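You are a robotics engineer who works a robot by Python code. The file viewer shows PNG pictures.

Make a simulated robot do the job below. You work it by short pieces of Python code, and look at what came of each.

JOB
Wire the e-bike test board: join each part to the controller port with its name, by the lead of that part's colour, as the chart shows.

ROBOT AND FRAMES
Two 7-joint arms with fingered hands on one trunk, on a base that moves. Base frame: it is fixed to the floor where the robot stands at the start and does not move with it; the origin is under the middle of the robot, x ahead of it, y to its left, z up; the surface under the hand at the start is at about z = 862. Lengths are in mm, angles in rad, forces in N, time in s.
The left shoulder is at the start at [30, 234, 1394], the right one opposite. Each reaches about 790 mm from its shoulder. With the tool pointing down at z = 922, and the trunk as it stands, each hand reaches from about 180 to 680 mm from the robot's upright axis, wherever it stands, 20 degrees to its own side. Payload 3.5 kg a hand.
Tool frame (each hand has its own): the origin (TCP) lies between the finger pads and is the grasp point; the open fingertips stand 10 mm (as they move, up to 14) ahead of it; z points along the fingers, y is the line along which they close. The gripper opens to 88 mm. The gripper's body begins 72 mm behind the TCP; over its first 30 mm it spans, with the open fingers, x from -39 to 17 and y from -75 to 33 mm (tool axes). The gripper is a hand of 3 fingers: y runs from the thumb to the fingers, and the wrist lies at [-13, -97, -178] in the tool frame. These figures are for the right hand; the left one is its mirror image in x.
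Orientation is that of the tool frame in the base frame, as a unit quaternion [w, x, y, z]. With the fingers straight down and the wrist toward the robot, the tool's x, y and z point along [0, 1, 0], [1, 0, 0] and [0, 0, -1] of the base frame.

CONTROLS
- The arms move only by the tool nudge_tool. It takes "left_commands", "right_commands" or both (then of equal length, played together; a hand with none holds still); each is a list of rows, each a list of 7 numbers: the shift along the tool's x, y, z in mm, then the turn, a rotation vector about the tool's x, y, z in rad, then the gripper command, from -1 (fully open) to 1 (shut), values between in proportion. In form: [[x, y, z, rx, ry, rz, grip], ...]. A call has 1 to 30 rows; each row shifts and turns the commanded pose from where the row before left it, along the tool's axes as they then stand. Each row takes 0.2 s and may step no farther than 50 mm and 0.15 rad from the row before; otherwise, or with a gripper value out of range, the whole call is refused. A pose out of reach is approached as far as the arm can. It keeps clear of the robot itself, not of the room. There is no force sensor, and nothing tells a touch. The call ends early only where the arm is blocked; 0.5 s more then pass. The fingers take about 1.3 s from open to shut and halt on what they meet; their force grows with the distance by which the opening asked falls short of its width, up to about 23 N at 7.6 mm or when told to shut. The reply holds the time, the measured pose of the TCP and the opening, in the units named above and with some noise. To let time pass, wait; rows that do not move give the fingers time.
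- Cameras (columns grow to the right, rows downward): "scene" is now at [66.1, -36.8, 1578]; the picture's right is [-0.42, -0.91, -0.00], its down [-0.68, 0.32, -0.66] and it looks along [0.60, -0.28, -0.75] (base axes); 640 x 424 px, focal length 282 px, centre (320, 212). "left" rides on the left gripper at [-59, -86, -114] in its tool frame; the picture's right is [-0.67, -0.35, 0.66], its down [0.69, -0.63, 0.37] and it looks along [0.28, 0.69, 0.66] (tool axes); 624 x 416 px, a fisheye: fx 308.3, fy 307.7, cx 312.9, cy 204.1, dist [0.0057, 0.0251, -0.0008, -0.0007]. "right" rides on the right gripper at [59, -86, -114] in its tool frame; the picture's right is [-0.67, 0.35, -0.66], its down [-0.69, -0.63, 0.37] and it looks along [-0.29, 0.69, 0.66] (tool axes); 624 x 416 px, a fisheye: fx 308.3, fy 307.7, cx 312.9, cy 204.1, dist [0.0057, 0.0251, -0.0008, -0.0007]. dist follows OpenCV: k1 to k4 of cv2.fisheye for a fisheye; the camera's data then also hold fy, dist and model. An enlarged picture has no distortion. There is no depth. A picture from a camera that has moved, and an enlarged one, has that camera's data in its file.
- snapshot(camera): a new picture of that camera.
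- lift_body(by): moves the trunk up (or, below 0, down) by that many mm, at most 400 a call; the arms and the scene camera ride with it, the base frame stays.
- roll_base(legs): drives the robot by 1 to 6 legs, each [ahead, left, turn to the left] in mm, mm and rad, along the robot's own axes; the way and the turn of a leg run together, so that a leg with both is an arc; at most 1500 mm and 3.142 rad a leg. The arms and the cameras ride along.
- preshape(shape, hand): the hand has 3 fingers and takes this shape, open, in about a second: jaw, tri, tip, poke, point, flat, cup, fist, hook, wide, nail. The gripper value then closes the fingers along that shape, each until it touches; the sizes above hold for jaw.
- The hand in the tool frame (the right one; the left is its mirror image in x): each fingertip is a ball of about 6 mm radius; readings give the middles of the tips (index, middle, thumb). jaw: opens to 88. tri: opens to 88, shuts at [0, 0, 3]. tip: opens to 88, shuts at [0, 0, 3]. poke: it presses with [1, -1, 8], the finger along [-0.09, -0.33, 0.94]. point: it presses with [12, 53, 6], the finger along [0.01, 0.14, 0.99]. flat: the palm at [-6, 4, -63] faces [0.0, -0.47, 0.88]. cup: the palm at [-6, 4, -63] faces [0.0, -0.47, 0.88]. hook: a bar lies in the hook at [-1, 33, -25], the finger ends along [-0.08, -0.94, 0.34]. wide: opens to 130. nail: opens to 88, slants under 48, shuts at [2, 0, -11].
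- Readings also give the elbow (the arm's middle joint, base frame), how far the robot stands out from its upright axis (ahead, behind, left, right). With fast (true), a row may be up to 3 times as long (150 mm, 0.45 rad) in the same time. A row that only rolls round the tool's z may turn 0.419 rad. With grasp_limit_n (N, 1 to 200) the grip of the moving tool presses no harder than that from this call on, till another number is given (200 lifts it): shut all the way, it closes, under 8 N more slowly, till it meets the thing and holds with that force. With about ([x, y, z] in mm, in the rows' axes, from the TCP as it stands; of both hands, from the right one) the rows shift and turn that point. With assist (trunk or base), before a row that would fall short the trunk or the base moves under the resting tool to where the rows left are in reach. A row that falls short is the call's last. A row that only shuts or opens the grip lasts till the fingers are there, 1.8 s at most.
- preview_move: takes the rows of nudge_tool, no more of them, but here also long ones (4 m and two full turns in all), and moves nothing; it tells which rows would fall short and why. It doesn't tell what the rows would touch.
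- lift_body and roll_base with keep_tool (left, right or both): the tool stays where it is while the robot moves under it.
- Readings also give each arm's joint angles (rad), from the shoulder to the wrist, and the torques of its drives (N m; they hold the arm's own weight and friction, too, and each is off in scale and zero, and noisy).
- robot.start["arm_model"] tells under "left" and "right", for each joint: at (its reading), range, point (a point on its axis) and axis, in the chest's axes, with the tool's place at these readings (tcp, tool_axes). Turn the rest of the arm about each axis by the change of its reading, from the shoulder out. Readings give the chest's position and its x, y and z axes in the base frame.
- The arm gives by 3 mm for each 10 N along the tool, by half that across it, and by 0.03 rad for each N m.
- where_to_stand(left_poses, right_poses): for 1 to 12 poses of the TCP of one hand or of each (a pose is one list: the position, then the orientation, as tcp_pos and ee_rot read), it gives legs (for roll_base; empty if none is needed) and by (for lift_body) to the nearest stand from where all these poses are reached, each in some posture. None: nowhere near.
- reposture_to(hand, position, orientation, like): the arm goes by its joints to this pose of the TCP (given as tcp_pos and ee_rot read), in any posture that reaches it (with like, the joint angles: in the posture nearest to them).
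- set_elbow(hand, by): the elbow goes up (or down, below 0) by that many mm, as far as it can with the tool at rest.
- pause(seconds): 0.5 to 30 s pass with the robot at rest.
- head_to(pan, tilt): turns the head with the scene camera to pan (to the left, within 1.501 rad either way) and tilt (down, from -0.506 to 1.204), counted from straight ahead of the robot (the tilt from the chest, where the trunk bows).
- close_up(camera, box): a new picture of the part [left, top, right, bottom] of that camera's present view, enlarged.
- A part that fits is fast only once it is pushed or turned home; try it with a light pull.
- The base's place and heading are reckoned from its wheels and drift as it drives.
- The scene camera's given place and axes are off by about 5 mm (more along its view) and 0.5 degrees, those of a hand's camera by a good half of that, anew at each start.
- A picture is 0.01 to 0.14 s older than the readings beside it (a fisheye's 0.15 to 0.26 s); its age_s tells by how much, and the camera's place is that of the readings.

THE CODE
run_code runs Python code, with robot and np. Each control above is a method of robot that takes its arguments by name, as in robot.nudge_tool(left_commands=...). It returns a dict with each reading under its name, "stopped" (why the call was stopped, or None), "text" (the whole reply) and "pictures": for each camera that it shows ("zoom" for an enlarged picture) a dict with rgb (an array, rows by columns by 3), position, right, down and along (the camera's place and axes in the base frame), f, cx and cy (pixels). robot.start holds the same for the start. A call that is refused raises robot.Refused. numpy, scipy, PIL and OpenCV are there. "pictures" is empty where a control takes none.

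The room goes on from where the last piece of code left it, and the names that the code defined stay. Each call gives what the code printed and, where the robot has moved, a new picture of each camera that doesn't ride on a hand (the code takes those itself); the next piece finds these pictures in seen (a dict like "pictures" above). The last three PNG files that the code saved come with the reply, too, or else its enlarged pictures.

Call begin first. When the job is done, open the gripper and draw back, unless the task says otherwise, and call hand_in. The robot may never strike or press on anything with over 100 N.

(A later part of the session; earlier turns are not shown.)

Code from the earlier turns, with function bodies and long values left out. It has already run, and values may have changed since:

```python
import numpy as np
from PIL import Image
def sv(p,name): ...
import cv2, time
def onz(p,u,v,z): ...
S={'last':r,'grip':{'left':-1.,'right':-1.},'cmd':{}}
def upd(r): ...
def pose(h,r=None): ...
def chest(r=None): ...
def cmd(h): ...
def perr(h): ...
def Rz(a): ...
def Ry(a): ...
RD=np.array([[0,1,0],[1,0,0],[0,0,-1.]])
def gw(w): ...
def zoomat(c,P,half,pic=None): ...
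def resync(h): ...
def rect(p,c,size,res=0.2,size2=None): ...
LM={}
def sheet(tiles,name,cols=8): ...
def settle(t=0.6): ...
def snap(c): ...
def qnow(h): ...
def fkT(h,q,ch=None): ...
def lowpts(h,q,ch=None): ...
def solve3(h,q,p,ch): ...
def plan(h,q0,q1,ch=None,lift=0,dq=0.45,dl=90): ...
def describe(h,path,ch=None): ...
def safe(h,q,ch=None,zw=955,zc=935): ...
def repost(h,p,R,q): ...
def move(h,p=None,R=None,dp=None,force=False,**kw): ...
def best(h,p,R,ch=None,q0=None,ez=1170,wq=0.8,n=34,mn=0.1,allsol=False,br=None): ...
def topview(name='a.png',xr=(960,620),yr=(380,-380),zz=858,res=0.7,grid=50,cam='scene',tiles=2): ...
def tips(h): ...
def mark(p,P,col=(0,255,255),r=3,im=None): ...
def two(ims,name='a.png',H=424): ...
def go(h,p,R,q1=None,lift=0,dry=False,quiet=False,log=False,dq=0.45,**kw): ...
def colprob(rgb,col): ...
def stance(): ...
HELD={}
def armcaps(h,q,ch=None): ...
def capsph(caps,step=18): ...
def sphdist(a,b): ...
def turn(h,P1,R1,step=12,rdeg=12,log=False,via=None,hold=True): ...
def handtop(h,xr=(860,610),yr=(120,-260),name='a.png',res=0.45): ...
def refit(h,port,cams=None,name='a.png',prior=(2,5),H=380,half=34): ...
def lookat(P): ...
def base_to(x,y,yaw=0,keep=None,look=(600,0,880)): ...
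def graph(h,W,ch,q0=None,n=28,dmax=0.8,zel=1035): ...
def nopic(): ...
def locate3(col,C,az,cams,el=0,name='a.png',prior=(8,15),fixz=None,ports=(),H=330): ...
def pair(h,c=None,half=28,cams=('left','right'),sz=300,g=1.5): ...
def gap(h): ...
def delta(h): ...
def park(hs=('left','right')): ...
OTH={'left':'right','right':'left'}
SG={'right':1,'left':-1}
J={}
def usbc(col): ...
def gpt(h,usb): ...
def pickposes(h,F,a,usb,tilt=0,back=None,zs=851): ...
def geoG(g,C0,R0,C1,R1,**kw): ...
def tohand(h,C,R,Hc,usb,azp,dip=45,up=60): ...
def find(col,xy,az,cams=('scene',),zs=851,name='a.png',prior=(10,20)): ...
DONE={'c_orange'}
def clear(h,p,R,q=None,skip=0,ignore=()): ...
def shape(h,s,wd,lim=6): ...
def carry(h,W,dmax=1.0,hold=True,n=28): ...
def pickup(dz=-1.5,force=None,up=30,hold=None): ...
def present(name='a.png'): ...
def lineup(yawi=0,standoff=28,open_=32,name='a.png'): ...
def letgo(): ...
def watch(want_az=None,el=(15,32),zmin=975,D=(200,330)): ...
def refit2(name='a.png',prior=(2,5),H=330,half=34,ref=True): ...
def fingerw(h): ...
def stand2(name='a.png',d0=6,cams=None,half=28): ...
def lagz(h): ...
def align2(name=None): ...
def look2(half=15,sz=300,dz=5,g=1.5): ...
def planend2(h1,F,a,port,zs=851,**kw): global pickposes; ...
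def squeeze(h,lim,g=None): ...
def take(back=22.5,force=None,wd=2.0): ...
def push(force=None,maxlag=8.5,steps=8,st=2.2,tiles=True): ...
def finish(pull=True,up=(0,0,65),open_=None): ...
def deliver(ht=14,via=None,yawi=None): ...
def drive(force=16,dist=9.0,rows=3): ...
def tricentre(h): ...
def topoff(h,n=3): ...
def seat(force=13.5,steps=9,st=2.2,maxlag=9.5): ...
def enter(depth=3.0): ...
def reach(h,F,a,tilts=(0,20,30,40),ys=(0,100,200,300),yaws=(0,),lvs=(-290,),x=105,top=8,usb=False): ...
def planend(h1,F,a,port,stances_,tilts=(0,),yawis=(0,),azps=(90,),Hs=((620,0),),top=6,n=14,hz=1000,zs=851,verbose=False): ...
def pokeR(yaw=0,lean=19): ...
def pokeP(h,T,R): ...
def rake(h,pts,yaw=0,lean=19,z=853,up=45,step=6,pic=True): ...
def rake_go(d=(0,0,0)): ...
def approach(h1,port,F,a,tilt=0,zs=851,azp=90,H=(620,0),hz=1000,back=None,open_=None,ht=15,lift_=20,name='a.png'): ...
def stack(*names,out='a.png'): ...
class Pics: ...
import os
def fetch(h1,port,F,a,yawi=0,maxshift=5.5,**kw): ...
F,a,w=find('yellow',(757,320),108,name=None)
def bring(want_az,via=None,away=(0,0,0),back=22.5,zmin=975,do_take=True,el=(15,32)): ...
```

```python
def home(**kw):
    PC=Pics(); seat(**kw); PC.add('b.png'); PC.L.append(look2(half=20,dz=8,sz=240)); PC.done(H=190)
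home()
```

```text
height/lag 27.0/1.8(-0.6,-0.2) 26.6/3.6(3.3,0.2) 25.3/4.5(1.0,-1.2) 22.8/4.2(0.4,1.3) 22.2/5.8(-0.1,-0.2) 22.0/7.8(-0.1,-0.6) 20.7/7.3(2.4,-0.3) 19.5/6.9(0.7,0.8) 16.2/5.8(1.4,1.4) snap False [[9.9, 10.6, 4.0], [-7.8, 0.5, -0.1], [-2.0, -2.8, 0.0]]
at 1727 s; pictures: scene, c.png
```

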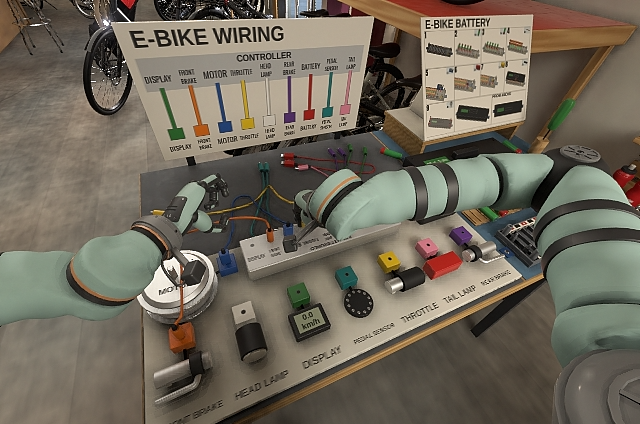

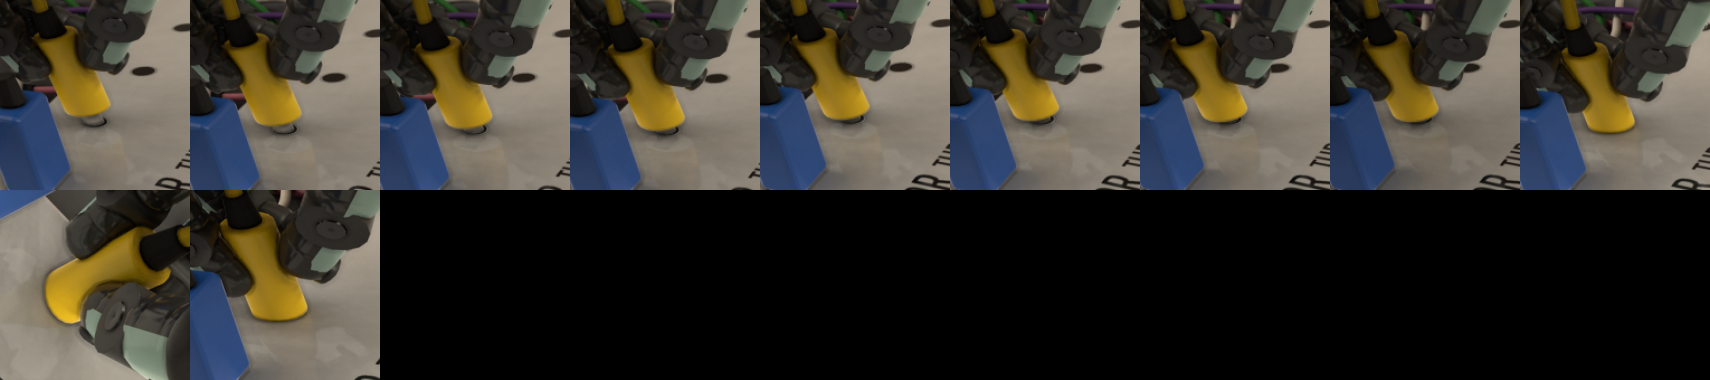

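```python
finish(open_=21); Image.open('a.png').copy().save('b.png')
park(('left',)); go('right',[790,-40,1010],Rz(20)@RD,br=-1,lift=20); settle()
handtop('right',xr=(860,610),yr=(140,-260),name='a.png',res=0.45)
```

```text
pull lag -0.1
front over the socket -0.4, off [-0.3  0.7] lean [ 0.3 -1.1]
5 done c_yellow
right at [ 788.37  -40.14 1010.8 ] elbow [ 433. -189. 1149.] q [ 1.55  1.03 -1.07  1.17  1.83 -1.27  0.48]
at 1746 s; pictures: scene, b.png, a.png
```

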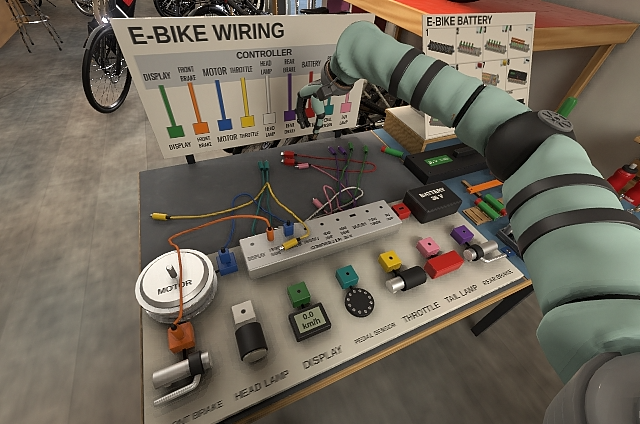

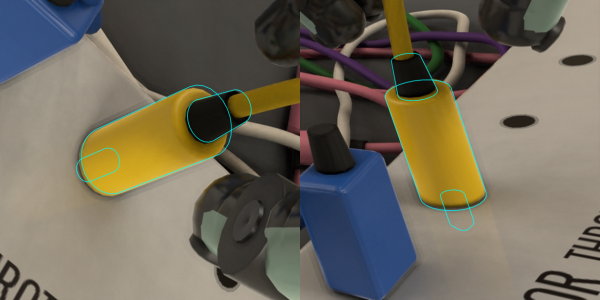

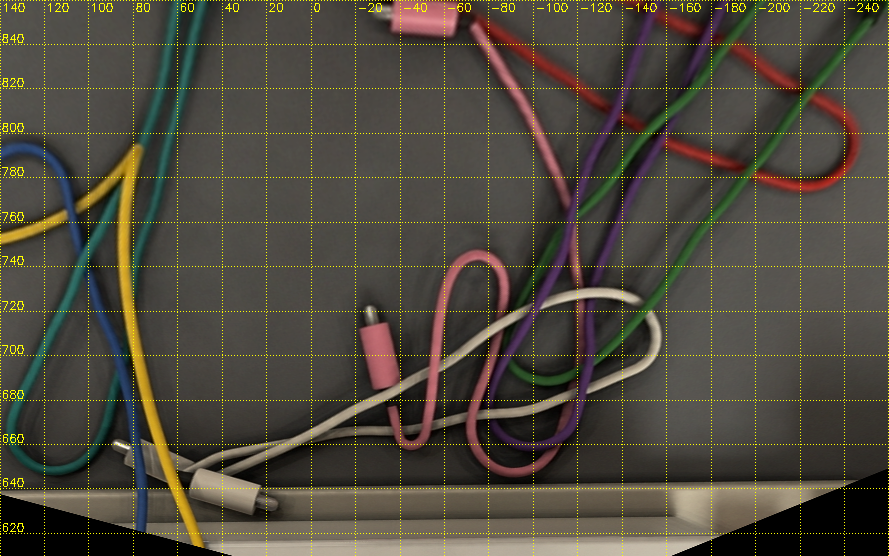

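```python
DONE.discard('c_yellow'); park(('right',)); lookat((640,80,890)); pic=snap('scene'); sv(zoomat('scene',[630,70,900],42,pic),'b.png'); topview('a.png',xr=(940,540),yr=(380,-60),res=0.55,tiles=2)
```

```text
at 1752 s; pictures: scene, b.png, a.png
```

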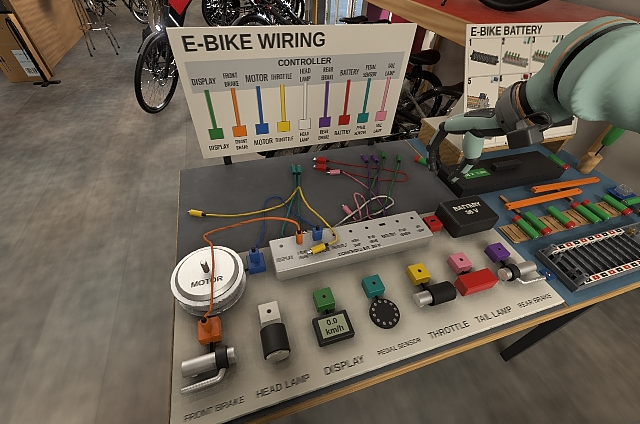

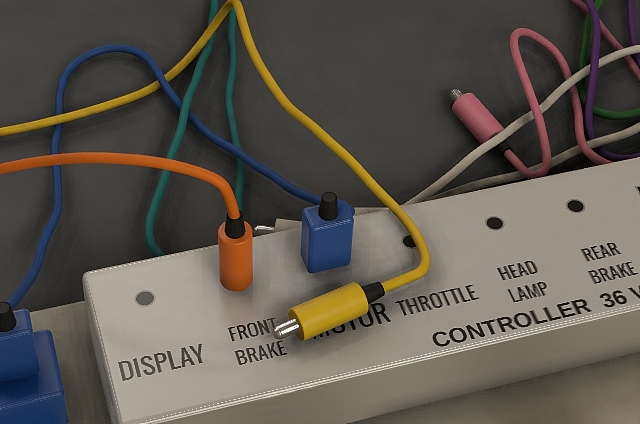

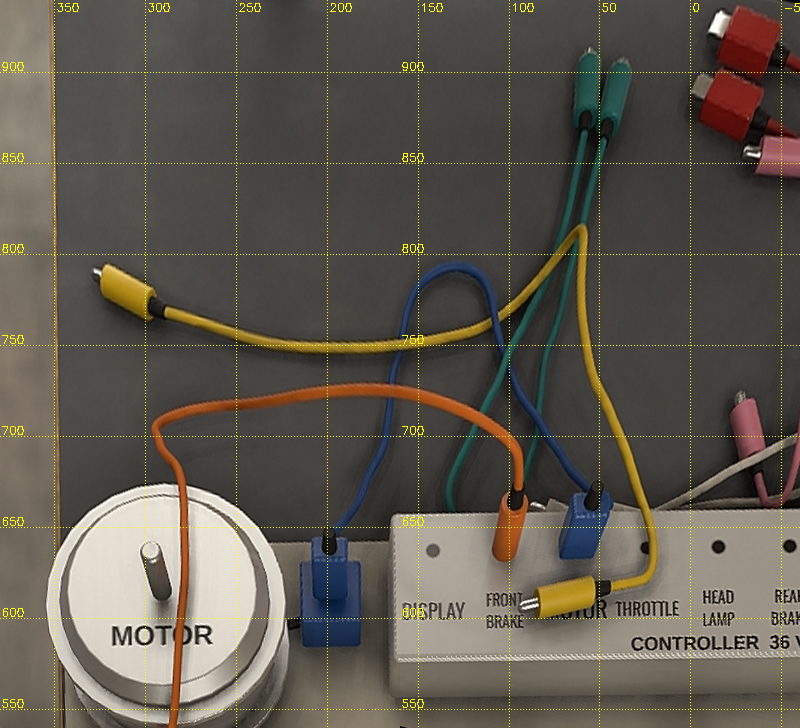

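```python
pic=snap('scene'); C=onz(pic,319,248,904.5); print(C)
F,a,w=locate3('yellow',C,100,('scene',),prior=(10,20),fixz=904.5,ports=('c_white','c_green'))
n=np.cross(a,[0,0,1.]); n*=np.sign(n[0])
for back in (7,9,11):
    C=F-back*a; print(back,C.round(1),[(C+n*d)[:2].round(1) for d in (17,24,30,45)])
print(LM['c_blue'],LM['c_orange'])
```

```text
[578.66  79.45 904.5 ]
yellow front [574.63  95.73 904.51] az 103.0 el 0.0 w [-0.97 -0.22 -0.  ]
7 [576.2  88.9 904.5] [array([592.8,  92.7]), array([599.6,  94.3]), array([605.4,  95.6]), array([620.1,  99. ])]
9 [576.7  87.  904.5] [array([593.2,  90.8]), array([600. ,  92.3]), array([605.9,  93.7]), array([620.5,  97. ])]
11 [577.1  85.  904.5] [array([593.7,  88.8]), array([600.5,  90.4]), array([606.3,  91.7]), array([621. ,  95.1])]
[607.15  74.16 897.82] [606.67 110.09 897.86]
at 1752 s; pictures: a.png
```

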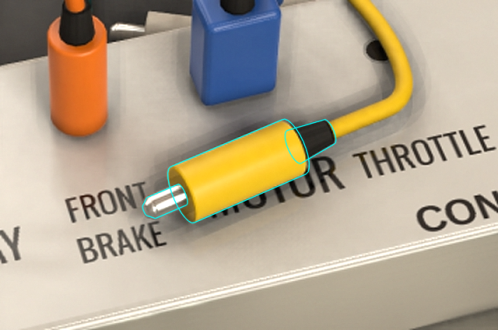

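```python
def slide(h,F,a,d,zs=851,s=15,sgn=-1,br=-1,name='a.png',press=2.2,ez=1150):
    # two fingertips astride the plug, tool y along sgn*a, drag by d
    az=np.degrees(np.arctan2(sgn*a[1],sgn*a[0])); R=Rz(az)@RD; g=np.array([0,18.,3]); C=F-s*a; C[2]=zs+6.5+12.5
    shape(h,'tri',26); assert go(h,C+[0,0,45]-R@g,R,br=br,lift=15,quiet=True,ez=ez); turn(h,C+[0,0,10]-R@g,R,hold=False); settle(0.5); e=perr(h)[0]
    F2,a2,w2=locate3(J['col'],F-14*a,np.degrees(np.arctan2(a[1],a[0])),(h,),prior=(3,3),fixz=F[2],name=None); sh=(F2-F)*[1,1,0]; print('shift',sh.round(1))
    move(h,C+sh-R@g-e*0.7,step=4,quiet=True); T=[]
    for i in range(7):
        move(h,dp=[0,0,-1.5],step=3,quiet=True); settle(0.5)
        if lagz(h)>press: break
    print('tips z',(tips(h)[:,2]-zs).round(1),'lag %.1f'%lagz(h)); T.append(pair(h,c=pose(h)[0]+R@g,half=36,cams=(h,),sz=240))
    for k in range(2): move(h,dp=np.r_[d,0]/2,step=7,quiet=True,force=True); settle(0.5); T.append(pair(h,c=pose(h)[0]+R@g,half=36,cams=(h,),sz=240))
    move(h,dp=[0,0,50],step=10,quiet=True,force=True); sheet(T,name,3)
J['col']='yellow'; slide('left',F,a,(6,-78),zs=897.9)
```

```text
left at [574.1  98.6 929.4] w 27.1 q [ 1.65  0.5  -1.3   1.58  1.76 -1.04  0.37] elbow [ 492.  478. 1122.]
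yellow front [574.93  94.98 904.52] az 103.4 el -0.0 w [-0.97 -0.23  0.  ]
shift [ 0.3 -0.8  0. ]
tips z [15.5 15.9 17.7] lag 3.1
at 1775 s; pictures: scene, a.png
```

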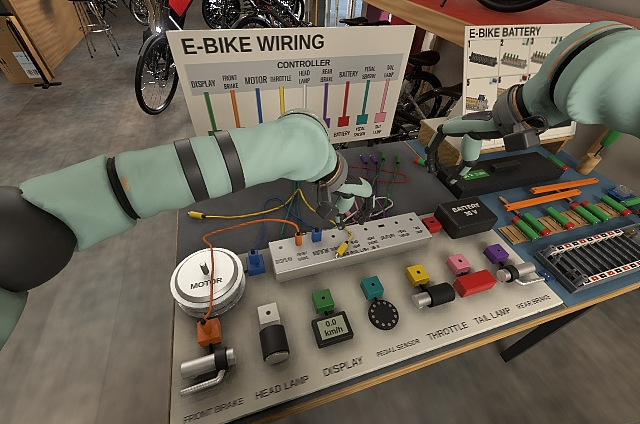

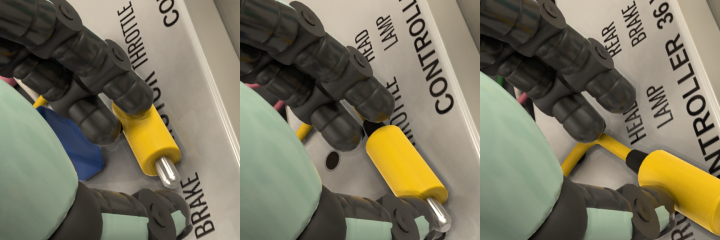

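```python
park(('left',)); lookat((590,30,900)); pic=snap('scene'); z=zoomat('scene',[570,30,904],22,pic); pr_=colprob(z['rgb'],'yellow'); 
def blob(col,C,z=None,half=45,cam='scene'):
    # centre and axis of the thick coloured body near C
    pic=snap(cam); zz=zoomat(cam,C,half*1.2*pic['f']/np.linalg.norm(np.array(C)-pic['position']),pic); im,X,Y=rect(zz,np.array(C,float),half,0.4); m=(colprob(im,col)>0.5).astype(np.uint8)
    m=cv2.morphologyEx(m,cv2.MORPH_OPEN,cv2.getStructuringElement(cv2.MORPH_ELLIPSE,(23,23))); n,lab,st_,cen=cv2.connectedComponentsWithStats(m); out=[]
    for i in range(1,n):
        k=lab==i; P=np.c_[X[k],Y[k]]; u=np.linalg.svd(P-P.mean(0),full_matrices=False)[2][0]; out.append((P.mean(0).round(1),round(np.degrees(np.arctan2(u[1],u[0]))),round(k.sum()*.16)))
    print(out); return out
b=blob('yellow',[570,35,904.5])
F,a,w=locate3('yellow',[*b[0][0],904.5],135,('scene',),prior=(10,25),fixz=904.5,ports=('c_white','c_purple'))
planend('left',F,a,'c_yellow',[(105,222,0,-248),(90,60,0,-248)],Hs=((640,100),(620,40)),zs=897.9)
```

```text
[(array([568.9,  34.3]), 134, 442)]
yellow front [558.09  46.34 904.52] az 131.8 el 0.1 w [-0.75 -0.67  0.  ]
0 bad 
2.0 (90, 60, 0, -248) tilt 0 azp 90 (640, 100) yawi 0 1.2 0.8 [ 1.6 -2.2  1.7 -1.2] [-2.4  0.5 -1.2] [ 1.9  1.2 -1.   2.1] [ 1.9  1.4 -1.7  2.1]
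2.7 (90, 60, 0, -248) tilt 0 azp 90 (620, 40) yawi 0 1.6 1.1 [ 1.6 -2.2  1.7 -1.2] [-2.6  0.8 -1.3] [ 2.   1.2 -0.9  2. ] [ 1.9  1.4 -1.7  2.1]
5.8 (105, 222, 0, -248) tilt 0 azp 90 (640, 100) yawi 0 4.6 1.2 [ 0.9 -2.4  2.  -1.6] [-2.6  0.8 -1. ] [ 2.   1.5 -0.8  1.6] [ 2.2  1.3 -1.6  1.8]
6.4 (105, 222, 0, -248) tilt 0 azp 90 (620, 40) yawi 0 4.8 1.7 [ 0.9 -2.4  2.  -1.6] [-2.6  0.9 -0.9] [ 2.1  1.7 -0.8  1.3] [ 2.2  1.3 -1.6  1.8]
at 1784 s; pictures: scene, a.png
```

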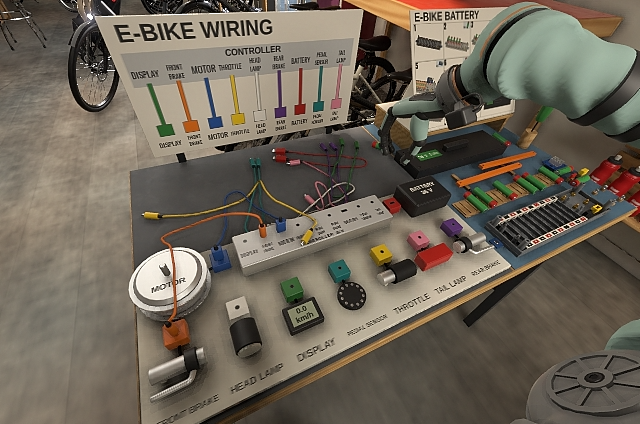

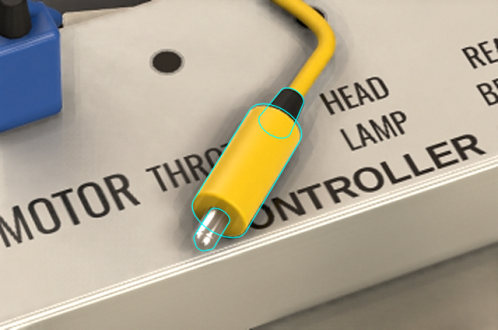

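```python
base_to(90,60,0,look=(600,40,880)); F,a,w=locate3('yellow',F-14*a,132,('scene',),prior=(5,10),fixz=904.5,name=None)
fetch('left','c_yellow',F,a,H=(650,90),yawi=0,zs=897.9,open_=21)
```

```text
reloc shift [0.44 1.3 ] deg -0.04 res [0.17 0.23 0.08 0.07 0.06]
stance [  92.2   57.5   -0.5 -246. ]
yellow front [557.87  46.12 904.52] az 131.7 el 0.0 w [-0.75 -0.67  0.  ]
clear [('plug_c_blue', 3), ('ctrl', 5), ('plug_c_orange', 32)] q [ 2.   0.3 -1.8  1.7 -2.4  1.9 -1.3]
yellow front [559.13  45.56 904.55] az 131.3 el 0.1 w [-0.75 -0.66  0.  ]
shift [ 1.3 -0.6  0. ] score 152
tips z [902.3 930.3 903.2] gap 21.0 [[-2.2, 8.7, -10.1], [8.1, -3.4, -48.7], [-1.7, -12.3, -11.8]]
held [  8.    0.8 -13.3] [ 0.99 -0.02 -0.17] | a [-0.02  0.82 -0.58] tip-port [ 43.9 103.4  90.8]  ties [None, None]
gap 21.5 [[-3.2, 9.4, -9.6], [8.2, -1.6, -47.7], [-2.1, -12.1, -12.4]]
pinch 10.8 behind front, outward -0.5, pivot -9.7 deg, gap 21.5
take posture [ 1.5  1.  -1.2  1.9  1.1 -0.7  2.1] [('plug_c_blue', 67), ('plug_c_orange', 71), ('ctrl', 101)]
h2 camera says [-2.7  0.8 -1.8] [0.04 0.02 0.02]
at 1829 s; pictures: scene, c.png
```

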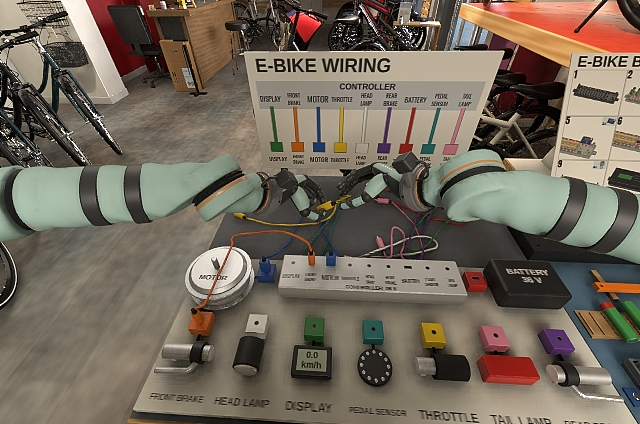

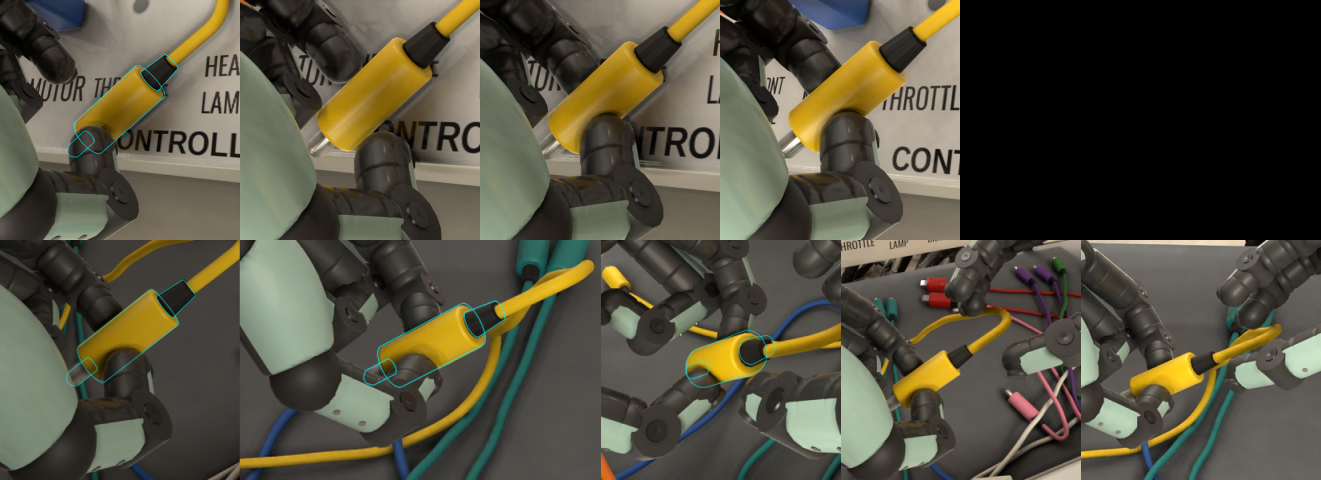

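```python
def rehand(H,hz=1000,yawi=None):
    h1,h2=J['h1'],J['h2']; F,a,w=S['fit']; move(h2,dp=-a*70,step=20,quiet=True,force=True); J['Hc']=np.array([*H,hz],float); g=gpt(h1,J['usb']); p,R=cmd(h1)
    carry(h1,geoG(g,p+R@g,R,J['Hc'],R)); lookat(J['Hc']-[0,0,50]); refit(h1,'c_white',cams=(h1,'scene'),name=None,prior=(3,12)); lineup(J['yawi'] if yawi is None else yawi)
rehand((715,190))
```

```text
held [  6.5   0.6 -15. ] [ 0.97  0.02 -0.24] | a [ 0.02  0.86 -0.51] tip-port [108.1 204.4  93.3]  ties [None, None]
take posture [ 1.6  0.6 -1.3  1.4 -2.5  0.5 -1.3] [('plug_c_blue', 84), ('plug_c_orange', 85), ('ctrl', 115)]
h2 camera says [-0.3  0.1 -1.3] [ 0.02 -0.   -0.  ]
at 1848 s; pictures: scene, a.png
```

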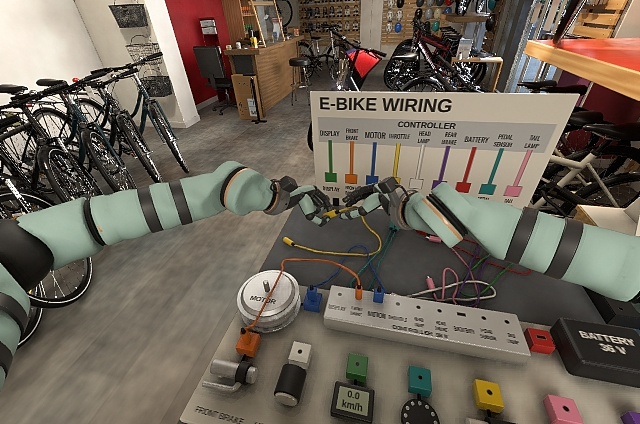

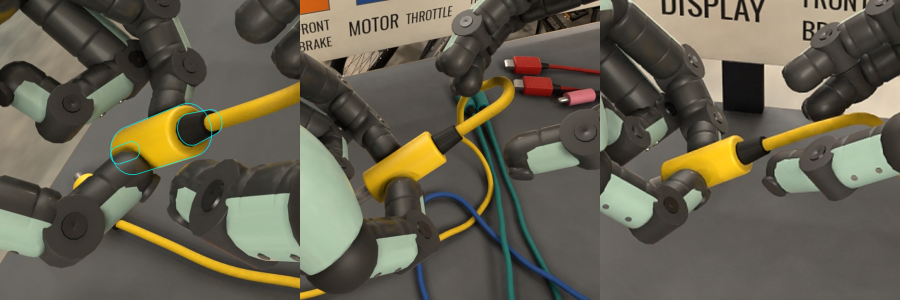

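```python
bring(want_az=135,away=(-40,60,10),back=23)
```

```text
[[7.6, 8.4, 2.8], [-8.4, 6.8, 3.1], [0.0, -11.3, 2.1]] gap 18.9 w 7.2
held [ 1.2  2.8 26.7] [-0.01 -0.11  0.99] | a [-0.09  0.85 -0.52] tip-port [107.2 204.9  92.4]  ties [None, None]
clear at seat [('plug_c_blue', 18), ('plug_c_orange', 55), ('board', 65)]
observer left [634. 169. 982.] view from [-0.46  0.74  0.49] dist 251 27
held [ 4.1 -1.  27.9] [ 0.07 -0.03  1.  ] | lean [4.9 4.9] tip-port [-2.7  2.7 14.8]  ties [[0.0, -0.5, 0.3], [-0.6, -0.5, 0.3]]
right at [607.75  36.61 939.  ] w 3.1 q [ 2.13  0.64 -1.92  1.87 -2.36  1.29 -1.68] elbow [ 446. -201. 1266.]
held [ 2.8 -0.6 25.3] [ 0.08 -0.02  1.  ] | lean [0.2 0.3] tip-port [0.8 0.6 6.4]  ties [[0.9, 1.2, -0.3], [-0.6, -0.6, 0.4]]
right at [607.7   34.99 934.1 ] w 3.1 q [ 2.12  0.63 -1.93  1.87 -2.37  1.29 -1.67] elbow [ 443. -200. 1266.]
held [ 3.8 -1.  25.4] [ 0.08 -0.02  1.  ] | lean [-0.1 -0.1] tip-port [-0.2 -1.   1.6]  ties [[0.2, 0.4, -0.2], [-0.6, -0.5, 0.3]]
entered: lag [-0.06  1.29  2.08]
[[6.9, 8.9, 3.5], [-7.9, 5.8, 3.4], [1.3, -10.0, 2.8]]
at 1875 s; pictures: scene, c.png
```

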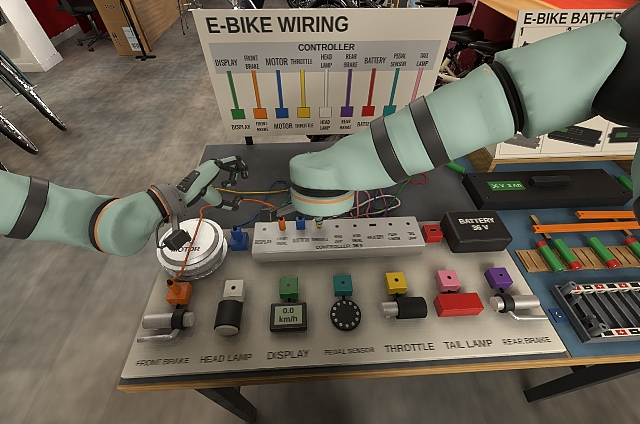

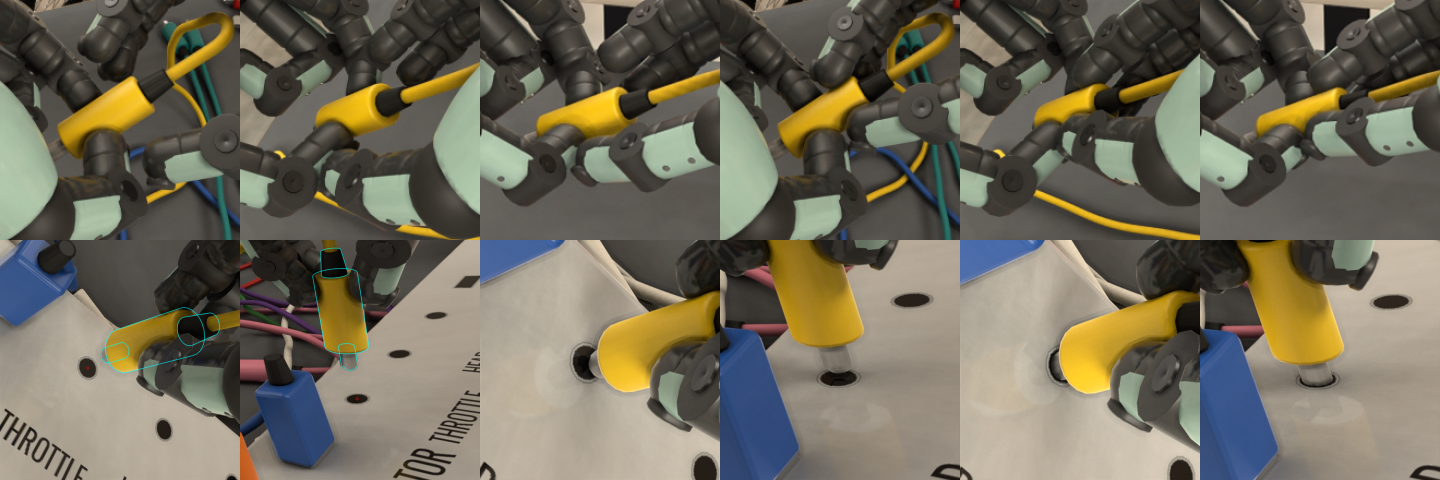

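```python
def stroke(force=14.5,dist=11.0,rows=4,fy=-1.2):
    h=J['h2']; P=LM[J['port']]; p,R=cmd(h); f=R[:,1]*[1,1,0]; D=np.array([0,0,-dist])+fy*f; d=R.T@D/rows; S['grip'][h]=1.0
    r=upd(robot.nudge_tool(**{h+'_commands':[[*map(float,d),0,0,0,1.0]]*rows},grasp_limit_n=force)); S['cmd'][h]=(p+D,R)
    if r['stopped']: print(r['stopped']); resync(h)
    p,R=pose(h); print('height %.1f lag %.1f top'%(p[2]-P[2],lagz(h)),(p+R@tricentre(h)-J['top0'])[:2].round(1),S['last'][h+'_fingertips'])
h=J['h2']; move(h,dp=[0,0,-1.5],step=3,quiet=True); stroke(); Image.fromarray(look2(half=20,dz=8,sz=260)).save('a.png')
```

```text
height 23.7 lag 4.2 top [1.2 2.8] [[6.9, 10.3, 4.0], [-8.1, 1.8, 1.9], [0.8, -6.6, 1.5]]
at 1877 s; pictures: scene, a.png
```

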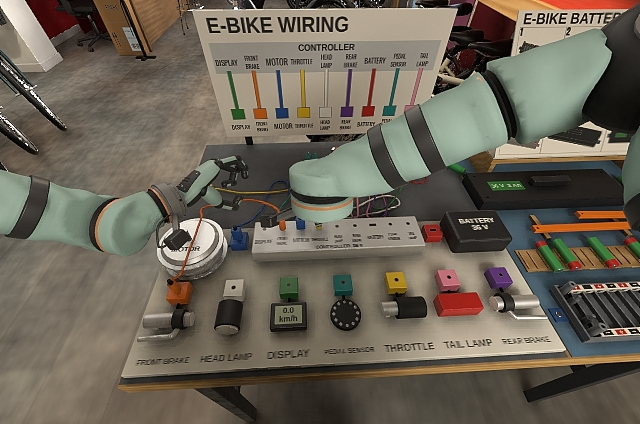

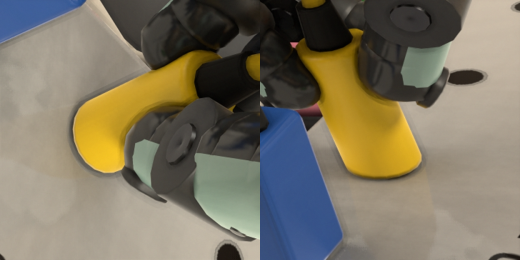

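```python
def unhand(open_=22,pull=True):
    h=J['h2']; o=S['cams'][1]; P=LM[J['port']]; T=[]
    move(h,dp=[0,0,max(0,lagz(h))],step=3,quiet=True)
    if pull: squeeze(h,4); move(h,dp=[0,0,3.5],step=2,quiet=True); settle(0.5); print('pull lag %.1f'%lagz(h))
    squeeze(h,6,gw(open_)); HELD.pop(h,None); move(h,dp=[0,0,P[2]+52-cmd(h)[0][2]],step=9,quiet=True,force=True); settle(0.5); J['d']=stand2(d0=9,name='a.png'); J['ref']=None
    squeeze(h,6,gw(42)); settle(0.5); return np.hstack(np.split(pair(h,c=P+[0,0,60],half=65,cams=(h,o),sz=300,g=1.4),2))
t=unhand(); Image.fromarray(t).save('b.png')
```

```text
pull lag -1.5
front over the socket -0.3, off [0.1 0.1] lean [-1.6 -2.3]
at 1885 s; pictures: scene, a.png, b.png
```

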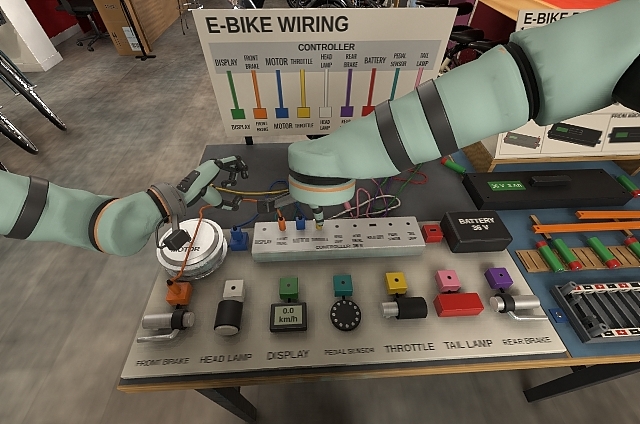

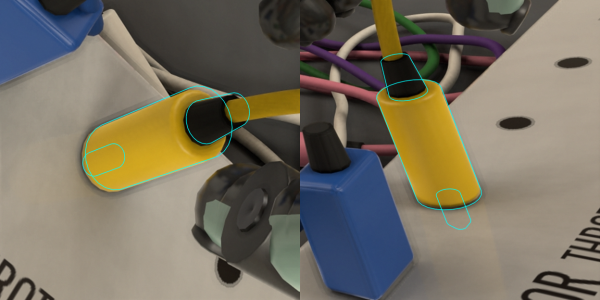

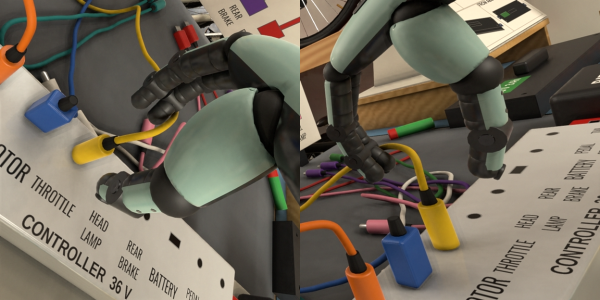

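```python
P=LM[J['port']]; move(h,dp=[0,0,25],step=8,quiet=True,force=True); settle(0.5); Image.fromarray(np.hstack(np.split(pair(h,c=P+[20,0,60],half=65,cams=(h,'left'),sz=330,g=1.4),2))).save('a.png')
```

```text
at 1887 s; pictures: scene, a.png
```

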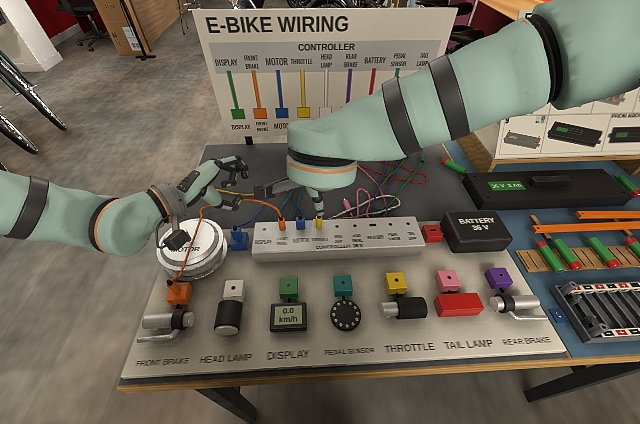

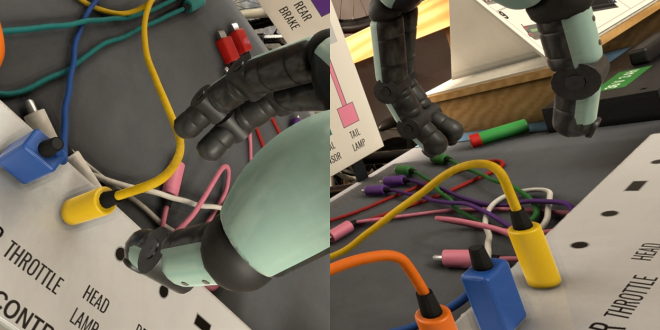

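```python
DONE.add('c_yellow'); move(h,dp=[0,-10,50],step=15,quiet=True,force=True); park(('left',))
RK={'poke':lambda h:np.array([1.*SG[h],-1,8]),'point':lambda h:np.array([12.*SG[h],53,6])}
def rake(h,pts,R,sh='poke',z=853,up=50,step=6,br=-1):
    pts=[np.r_[p,z][:3] for p in pts]; g=RK[sh](h); Pz=lambda T:np.array(T,float)-R@g
    assert go(h,Pz(pts[0]+[0,0,up+60]),R,br=br,lift=15,quiet=True)
    if S['last'][h+'_shape']!=sh: upd(robot.preshape(shape=sh,hand=h)); S['grip'][h]=-1.0
    print(S['last'][h+'_fingertips'],qnow(h)); turn(h,Pz(pts[0]+[0,0,up]),R,hold=False); turn(h,Pz(pts[0]+[0,0,22]),R,hold=False); settle(0.5); e=perr(h)[0]*0.7; J['rk']=(h,R,pts,e,up,step,g)
    pic=snap(h); zz=zoomat(h,pts[0],70,pic); two([mark(zz,pts+[pts[0]+[0,0,12]])],'a.png',H=330)
def rake_go(d=(0,0,0)):
    h,R,pts,e,up,step,g=J['rk']; d=np.array(d,float); T=[]
    for i,p in enumerate(pts):
        move(h,p+d-R@g-e,step=4 if i==0 else step,quiet=True,force=True); settle(0.5); T.append(pair(h,c=p,half=60,cams=(h,),sz=260)); print(perr(h)[0].round(1),end=' ')
        if np.linalg.norm(perr(h)[0])>5: print('blocked'); break
    move(h,dp=[0,0,up],step=10,quiet=True,force=True); sheet(T,'b.png',len(T))
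rake('right',[(653,-17),(672,-4),(725,6),(775,10)],Rz(80)@Ry(-5)@RD,sh='point',up=75)
```

```text
[[11.7, 56.2, -1.0], [-8.5, -7.1, -42.8], [15.8, 27.9, -21.9]] [ 2.26  0.9  -2.42  1.45 -2.73 -0.87 -1.34]
right at [656.86 -71.18 928.2 ] w 0.0 q [ 2.12  0.87 -2.38  1.44 -2.74 -0.77 -1.47] elbow [ 428. -280. 1264.]
right at [655.58 -71.75 877.5 ] w 0.0 q [ 2.04  0.83 -2.39  1.43 -2.67 -0.71 -1.61] elbow [ 441. -274. 1228.]
at 1909 s; pictures: scene, a.png
```

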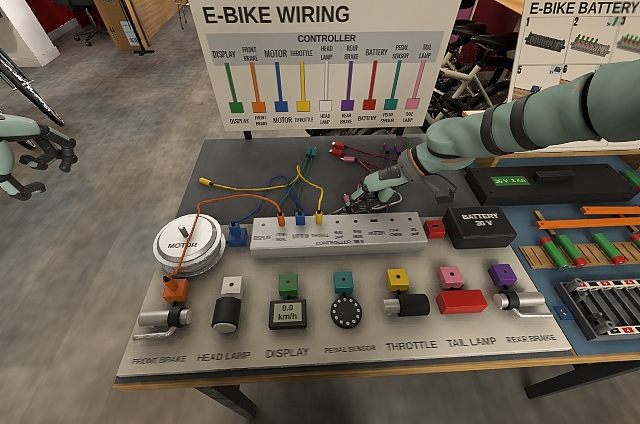

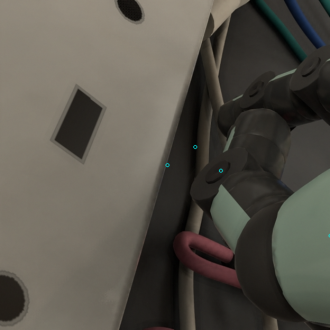

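```python
rake_go(); go('right',[760,-130,1010],Rz(30)@RD,br=-1,lift=10,quiet=True); settle(); handtop('right',xr=(860,610),yr=(140,-260),name='a.png',res=0.45)
```

```text
[ 0.1 -0.7 -0.3] [ 1.6  0.7 -0.5] [ 1.3 -0.3  0.1] [-15.   -1.7  -0.9] blocked
  [ 1.74  0.65 -2.2   0.65 -2.18 -1.28 -1.02] tcp [759. -49. 942.] elb [ 469. -240. 1136.] wr [ 739. -227. 1038.] cam [ 678. -154. 1022.] z [-0.1  0.6 -0.8]
  [ 1.59  0.73 -2.1   0.78 -1.77 -1.27 -0.88] tcp [759. -58. 952.] elb [ 458. -273. 1103.] wr [ 708. -254.  962.] cam [ 673. -174. 1005.] z [-0.1  0.9 -0.3]
  [ 1.49  0.77 -2.    0.99 -1.36 -1.26 -0.73] tcp [759. -66. 961.] elb [ 447. -293. 1080.] wr [ 664. -234.  900.] cam [ 667. -187.  985.] z [0.  1.  0.2]
  [ 1.44  0.82 -1.9   1.27 -0.96 -1.25 -0.59] tcp [759. -74. 970.] elb [ 440. -306. 1073.] wr [ 616. -187.  881.] cam [ 658. -191.  968.] z [0.3 0.7 0.6]
  [ 1.44  0.87 -1.8   1.54 -0.55 -1.24 -0.44] tcp [759. -82. 978.] elb [ 436. -317. 1083.] wr [ 578. -140.  907.] cam [ 646. -185.  960.] z [0.6 0.3 0.7]
  [ 1.49  0.91 -1.7   1.73 -0.14 -1.24 -0.3 ] tcp [760. -90. 985.] elb [ 434. -324. 1102.] wr [ 559. -109.  958.] cam [ 631. -173.  965.] z [ 0.8 -0.   0.6]
  [ 1.55  0.95 -1.6   1.81  0.27 -1.23 -0.16] tcp [760. -98. 991.] elb [ 434. -326. 1126.] wr [ 559.  -91. 1017.] cam [ 618. -158.  979.] z [ 0.9 -0.3  0.3]
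  [ 1.62  0.97 -1.5   1.79  0.68 -1.22 -0.01] tcp [ 760. -106.  996.] elb [ 435. -325. 1148.] wr [ 574.  -84. 1075.] cam [ 609. -139. 1003.] z [ 0.9 -0.5 -0.1]
  [ 1.66  0.97 -1.4   1.67  1.09 -1.21  0.13] tcp [ 760. -114. 1001.] elb [ 435. -322. 1164.] wr [ 604.  -92. 1130.] cam [ 609. -118. 1037.] z [ 0.7 -0.6 -0.5]
  [ 1.67  0.98 -1.3   1.47  1.5  -1.2   0.28] tcp [ 760. -122. 1006.] elb [ 435. -321. 1169.] wr [ 645. -125. 1173.] cam [ 625. -107. 1080.] z [ 0.3 -0.4 -0.8]
  [ 1.63  0.99 -1.2   1.24  1.91 -1.19  0.42] tcp [ 760. -130. 1010.] elb [ 432. -328. 1161.] wr [ 682. -189. 1188.] cam [ 656. -122. 1124.] z [-0. -0. -1.]
[[], [], ['wrist'], ['wrist'], ['wrist'], [], [], [], [], [], []]
at 1921 s; pictures: scene, b.png, a.png
```

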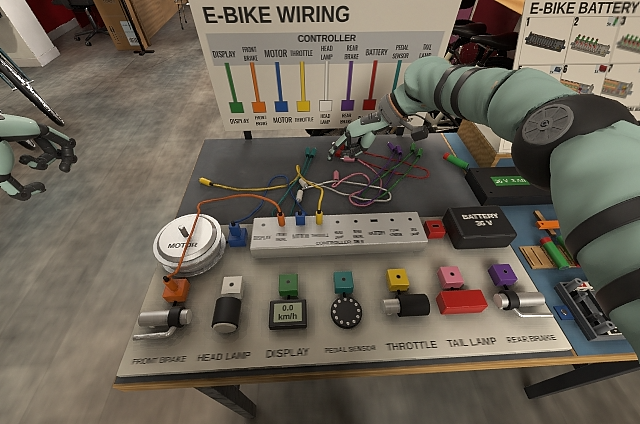

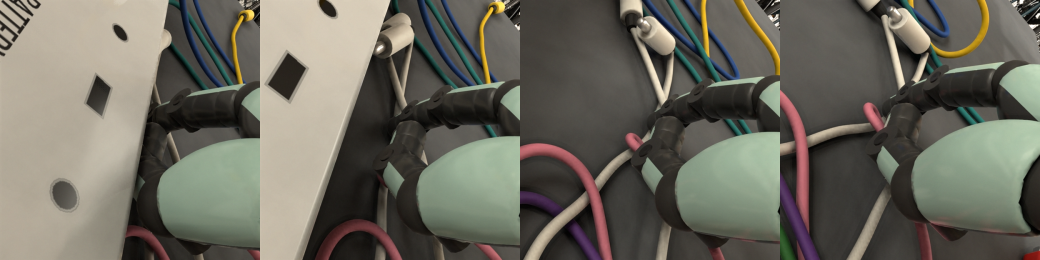

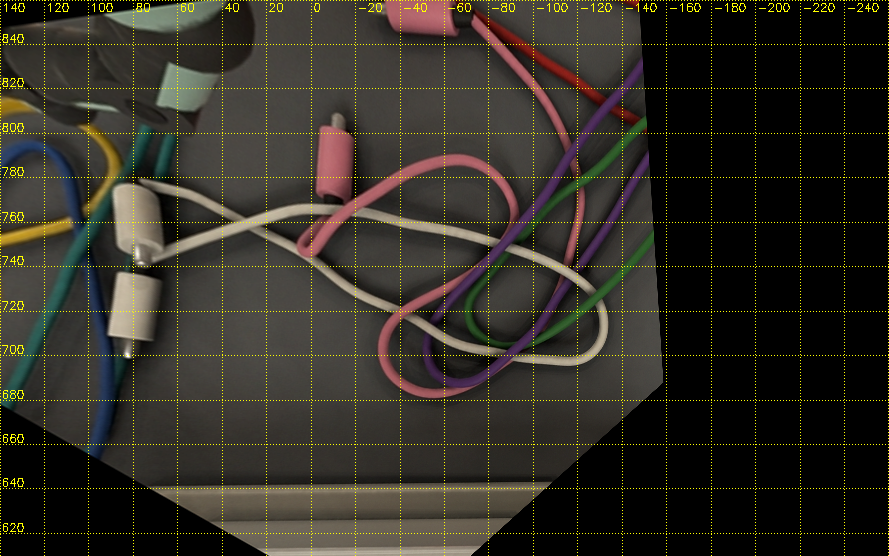

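```python
def gos(h,p,R,q1=None,**kw):
    q1=best(h,p,R,**kw) if q1 is None else q1; assert q1 is not None,'no posture'; o=OTH[h]; spo=capsph(armcaps(o,qnow(o)))
    for lf in (15,50,100,160):
        path=plan(h,qnow(h),q1,lift=lf)
        if not any(safe(h,q,zw=985,zc=950) for q in path[:-1]) and not safe(h,path[-1]) and all(min(c[1] for c in clear(h,*fkT(h,q)[:2],q))>8 and sphdist(capsph(armcaps(h,q)),spo)>10 for q in path[:-1]): return go(h,p,R,q1=q1,lift=lf,quiet=True)
    print('no safe path'); return False
def park(hs=('left','right')):
    x,y,yaw,lv=stance()
    for h_ in hs:
        s=1 if h_=='left' else -1; p=np.array([x,y,0])+Rz(yaw)@[450,330*s,1070]; R=Rz(yaw-15*s)@RD
        q=[q for c,q,el in best(h_,p,R,br=-1,allsol=True) if q[4]>0][0]; assert gos(h_,p,R,q1=q)
resync('right'); move('right',dp=[-40,-30,110],step=20,force=True); park(('right',)); lookat((760,0,860)); topview('a.png',xr=(960,590),yr=(360,-330),res=0.55,tiles=3)
```

```text
right at [ 718.72  -75.81 1038.8 ] err [-2.52 -0.46 -0.7 ] rerr(mrad) [0. 0. 0.] w 80.6
Traceback (most recent call last):
  File "code250", line 11, in park
    q=[q for c,q,el in best(h_,p,R,br=-1,allsol=True) if q[4]>0][0]; assert gos(h_,p,R,q1=q)
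                                                                            ~~~^^^^^^^^^^^^^
  File "code250", line 5, in gos
    if not any(safe(h,q,zw=985,zc=950) for q in path[:-1]) and not safe(h,path[-1]) and all(min(c[1] for c in clear(h,*fkT(h,q)[:2],q))>8 and sphdist(capsph(armcaps(h,q)),spo)>10 for q in path[:-1]): return go(h,p,R,q1=q1,lift=lf,quiet=True)
                                                                                                                                                                                                               ~~^^^^^^^^^^^^^^^^^^^^^^^^^^^^^^^^
  File "code57", line 12, in go
    if not repost(h,P,Rq,q): return False
           ~~~~~~^^^^^^^^^^
  File "code29", line 46, in repost
    r=upd(robot.reposture_to(hand=h,position=[float(x) for x in toB(p)],orientation=R2q(RT@R),like=[float(x) for x in q]))
          ~~~~~~~~~~~~~~~~~~^^^^^^^^^^^^^^^^^^^^^^^^^^^^^^^^^^^^^^^^^^^^^^^^^^^^^^^^^^^^^^^^^^^^^^^^^^^^^^^^^^^^^^^^^^^^^
Refused: it found no way there; nothing moved
at 1925 s; pictures: scene
```

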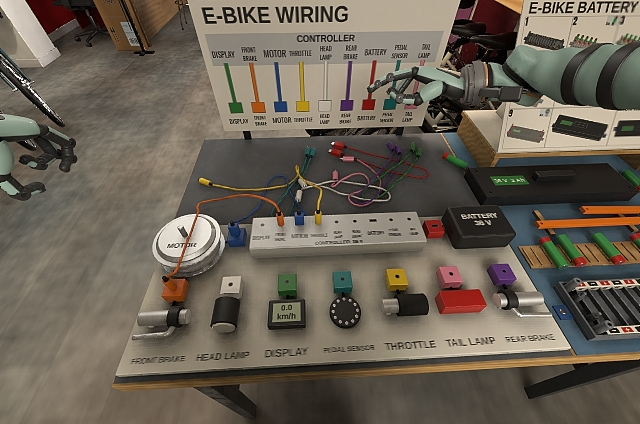

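```python
h='right'; resync(h); print(qnow(h),pose(h)[0],lowpts(h,qnow(h)))
x,y,yaw,lv=stance(); p=np.array([x,y,0])+Rz(yaw)@[450,-330,1070]; R=Rz(yaw+15)@RD; q=[q for c,q,el in best(h,p,R,br=-1,allsol=True) if q[4]>0][0]
describe(h,plan(h,qnow(h),q,lift=50)); nopic()
```

```text
[ 1.99  1.05 -2.15  1.16 -2.24 -1.23 -0.94] [ 700.64  -91.58 1071.8 ] {'tcp': array([ 698.73,  -86.35, 1075.85]), 'elbow': array([ 416.11, -324.82, 1231.26]), 'wrist': array([ 685.18, -277.71, 1141.97]), 'cam': array([ 623.19, -203.49, 1142.51])}
  [ 1.71  1.18 -1.93  1.36 -1.81 -1.25 -0.76] tcp [ 683. -105. 1091.] elb [ 397. -371. 1178.] wr [ 642. -299. 1047.] cam [ 609. -239. 1115.] z [-0.2  1.  -0. ]
  [ 1.46  1.25 -1.72  1.65 -1.38 -1.27 -0.58] tcp [ 667. -124. 1104.] elb [ 375. -398. 1137.] wr [ 581. -266.  987.] cam [ 592. -258. 1082.] z [-0.1  0.8  0.6]
  [ 1.28  1.3  -1.5   1.97 -0.95 -1.28 -0.4 ] tcp [ 651. -143. 1115.] elb [ 352. -416. 1114.] wr [ 514. -217.  984.] cam [ 566. -258. 1055.] z [0.3 0.3 0.9]
  [ 1.16  1.36 -1.29  2.25 -0.53 -1.3  -0.22] tcp [ 635. -162. 1121.] elb [ 329. -432. 1111.] wr [ 460. -191. 1023.] cam [ 533. -250. 1045.] z [ 0.6 -0.1  0.8]
  [ 1.09  1.46 -1.07  2.44 -0.1  -1.32 -0.04] tcp [ 619. -181. 1123.] elb [ 306. -445. 1125.] wr [ 423. -187. 1073.] cam [ 498. -243. 1050.] z [ 0.8 -0.3  0.5]
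  [ 1.04  1.56 -0.86  2.46  0.33 -1.33  0.14] tcp [ 621. -226. 1122.] elb [ 282. -455. 1147.] wr [ 419. -203. 1120.] cam [ 480. -253. 1064.] z [ 0.8 -0.5  0.2]
  [ 1.    1.64 -0.64  2.46  0.76 -1.35  0.32] tcp [ 607. -251. 1119.] elb [ 261. -460. 1167.] wr [ 413. -216. 1166.] cam [ 456. -247. 1086.] z [ 0.8 -0.6 -0.1]
  [ 0.93  1.7  -0.43  2.46  1.18 -1.36  0.5 ] tcp [ 577. -246. 1103.] elb [ 245. -462. 1179.] wr [ 401. -222. 1202.] cam [ 424. -225. 1108.] z [ 0.7 -0.6 -0.5]
  [ 0.79  1.74 -0.21  2.33  1.61 -1.38  0.67] tcp [ 555. -257. 1086.] elb [ 230. -464. 1184.] wr [ 416. -250. 1234.] cam [ 417. -218. 1143.] z [ 0.4 -0.4 -0.8]
  [ 0.54  1.75  0.    2.09  2.04 -1.4   0.85] tcp [ 539. -276. 1070.] elb [ 216. -467. 1182.] wr [ 449. -313. 1248.] cam [ 441. -241. 1184.] z [-0.  0. -1.]
at 1925 s; pictures: a.png
```

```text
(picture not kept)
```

```python
def unwind(h,q1,zmid=1110):
    q0=qnow(h); x,y,yaw,lv=stance(); s=-SG[h]; Pm=np.array([x,y,0])+Rz(yaw)@[540,230*s,zmid]; ch=chest()
    qa=q0.copy(); qa[5]=0.12*np.sign(q0[5]); qa[2]=(q0[2]+q1[2])/2; qa,_=solve3(h,qa,Pm,ch); qb=qa.copy(); qb[4]=q1[4]; qb[6]=q1[6]; qb,_=solve3(h,qb,Pm,ch)
    path=plan(h,q0,qa)+plan(h,qa,qb,dq=0.6)+plan(h,qb,q1); bad=[safe(h,q,zw=985,zc=950) for q in path]
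    if any(bad): describe(h,path); print(bad); return False
    for q in path:
        P,Rq,_=fkT(h,q)
        try: assert repost(h,P,Rq,q)
        except robot.Refused as e: print('refused at',q.round(1)); continue
    resync(h); print('unwound',qnow(h)); return True
unwind(h,q); park(('right',)); lookat((760,0,860)); topview('a.png',xr=(960,590),yr=(360,-330),res=0.55,tiles=3)
```

```text
unwound [ 0.53  1.8  -0.01  2.1   2.04 -1.33  0.84]
at 1946 s; pictures: scene, a.png
```

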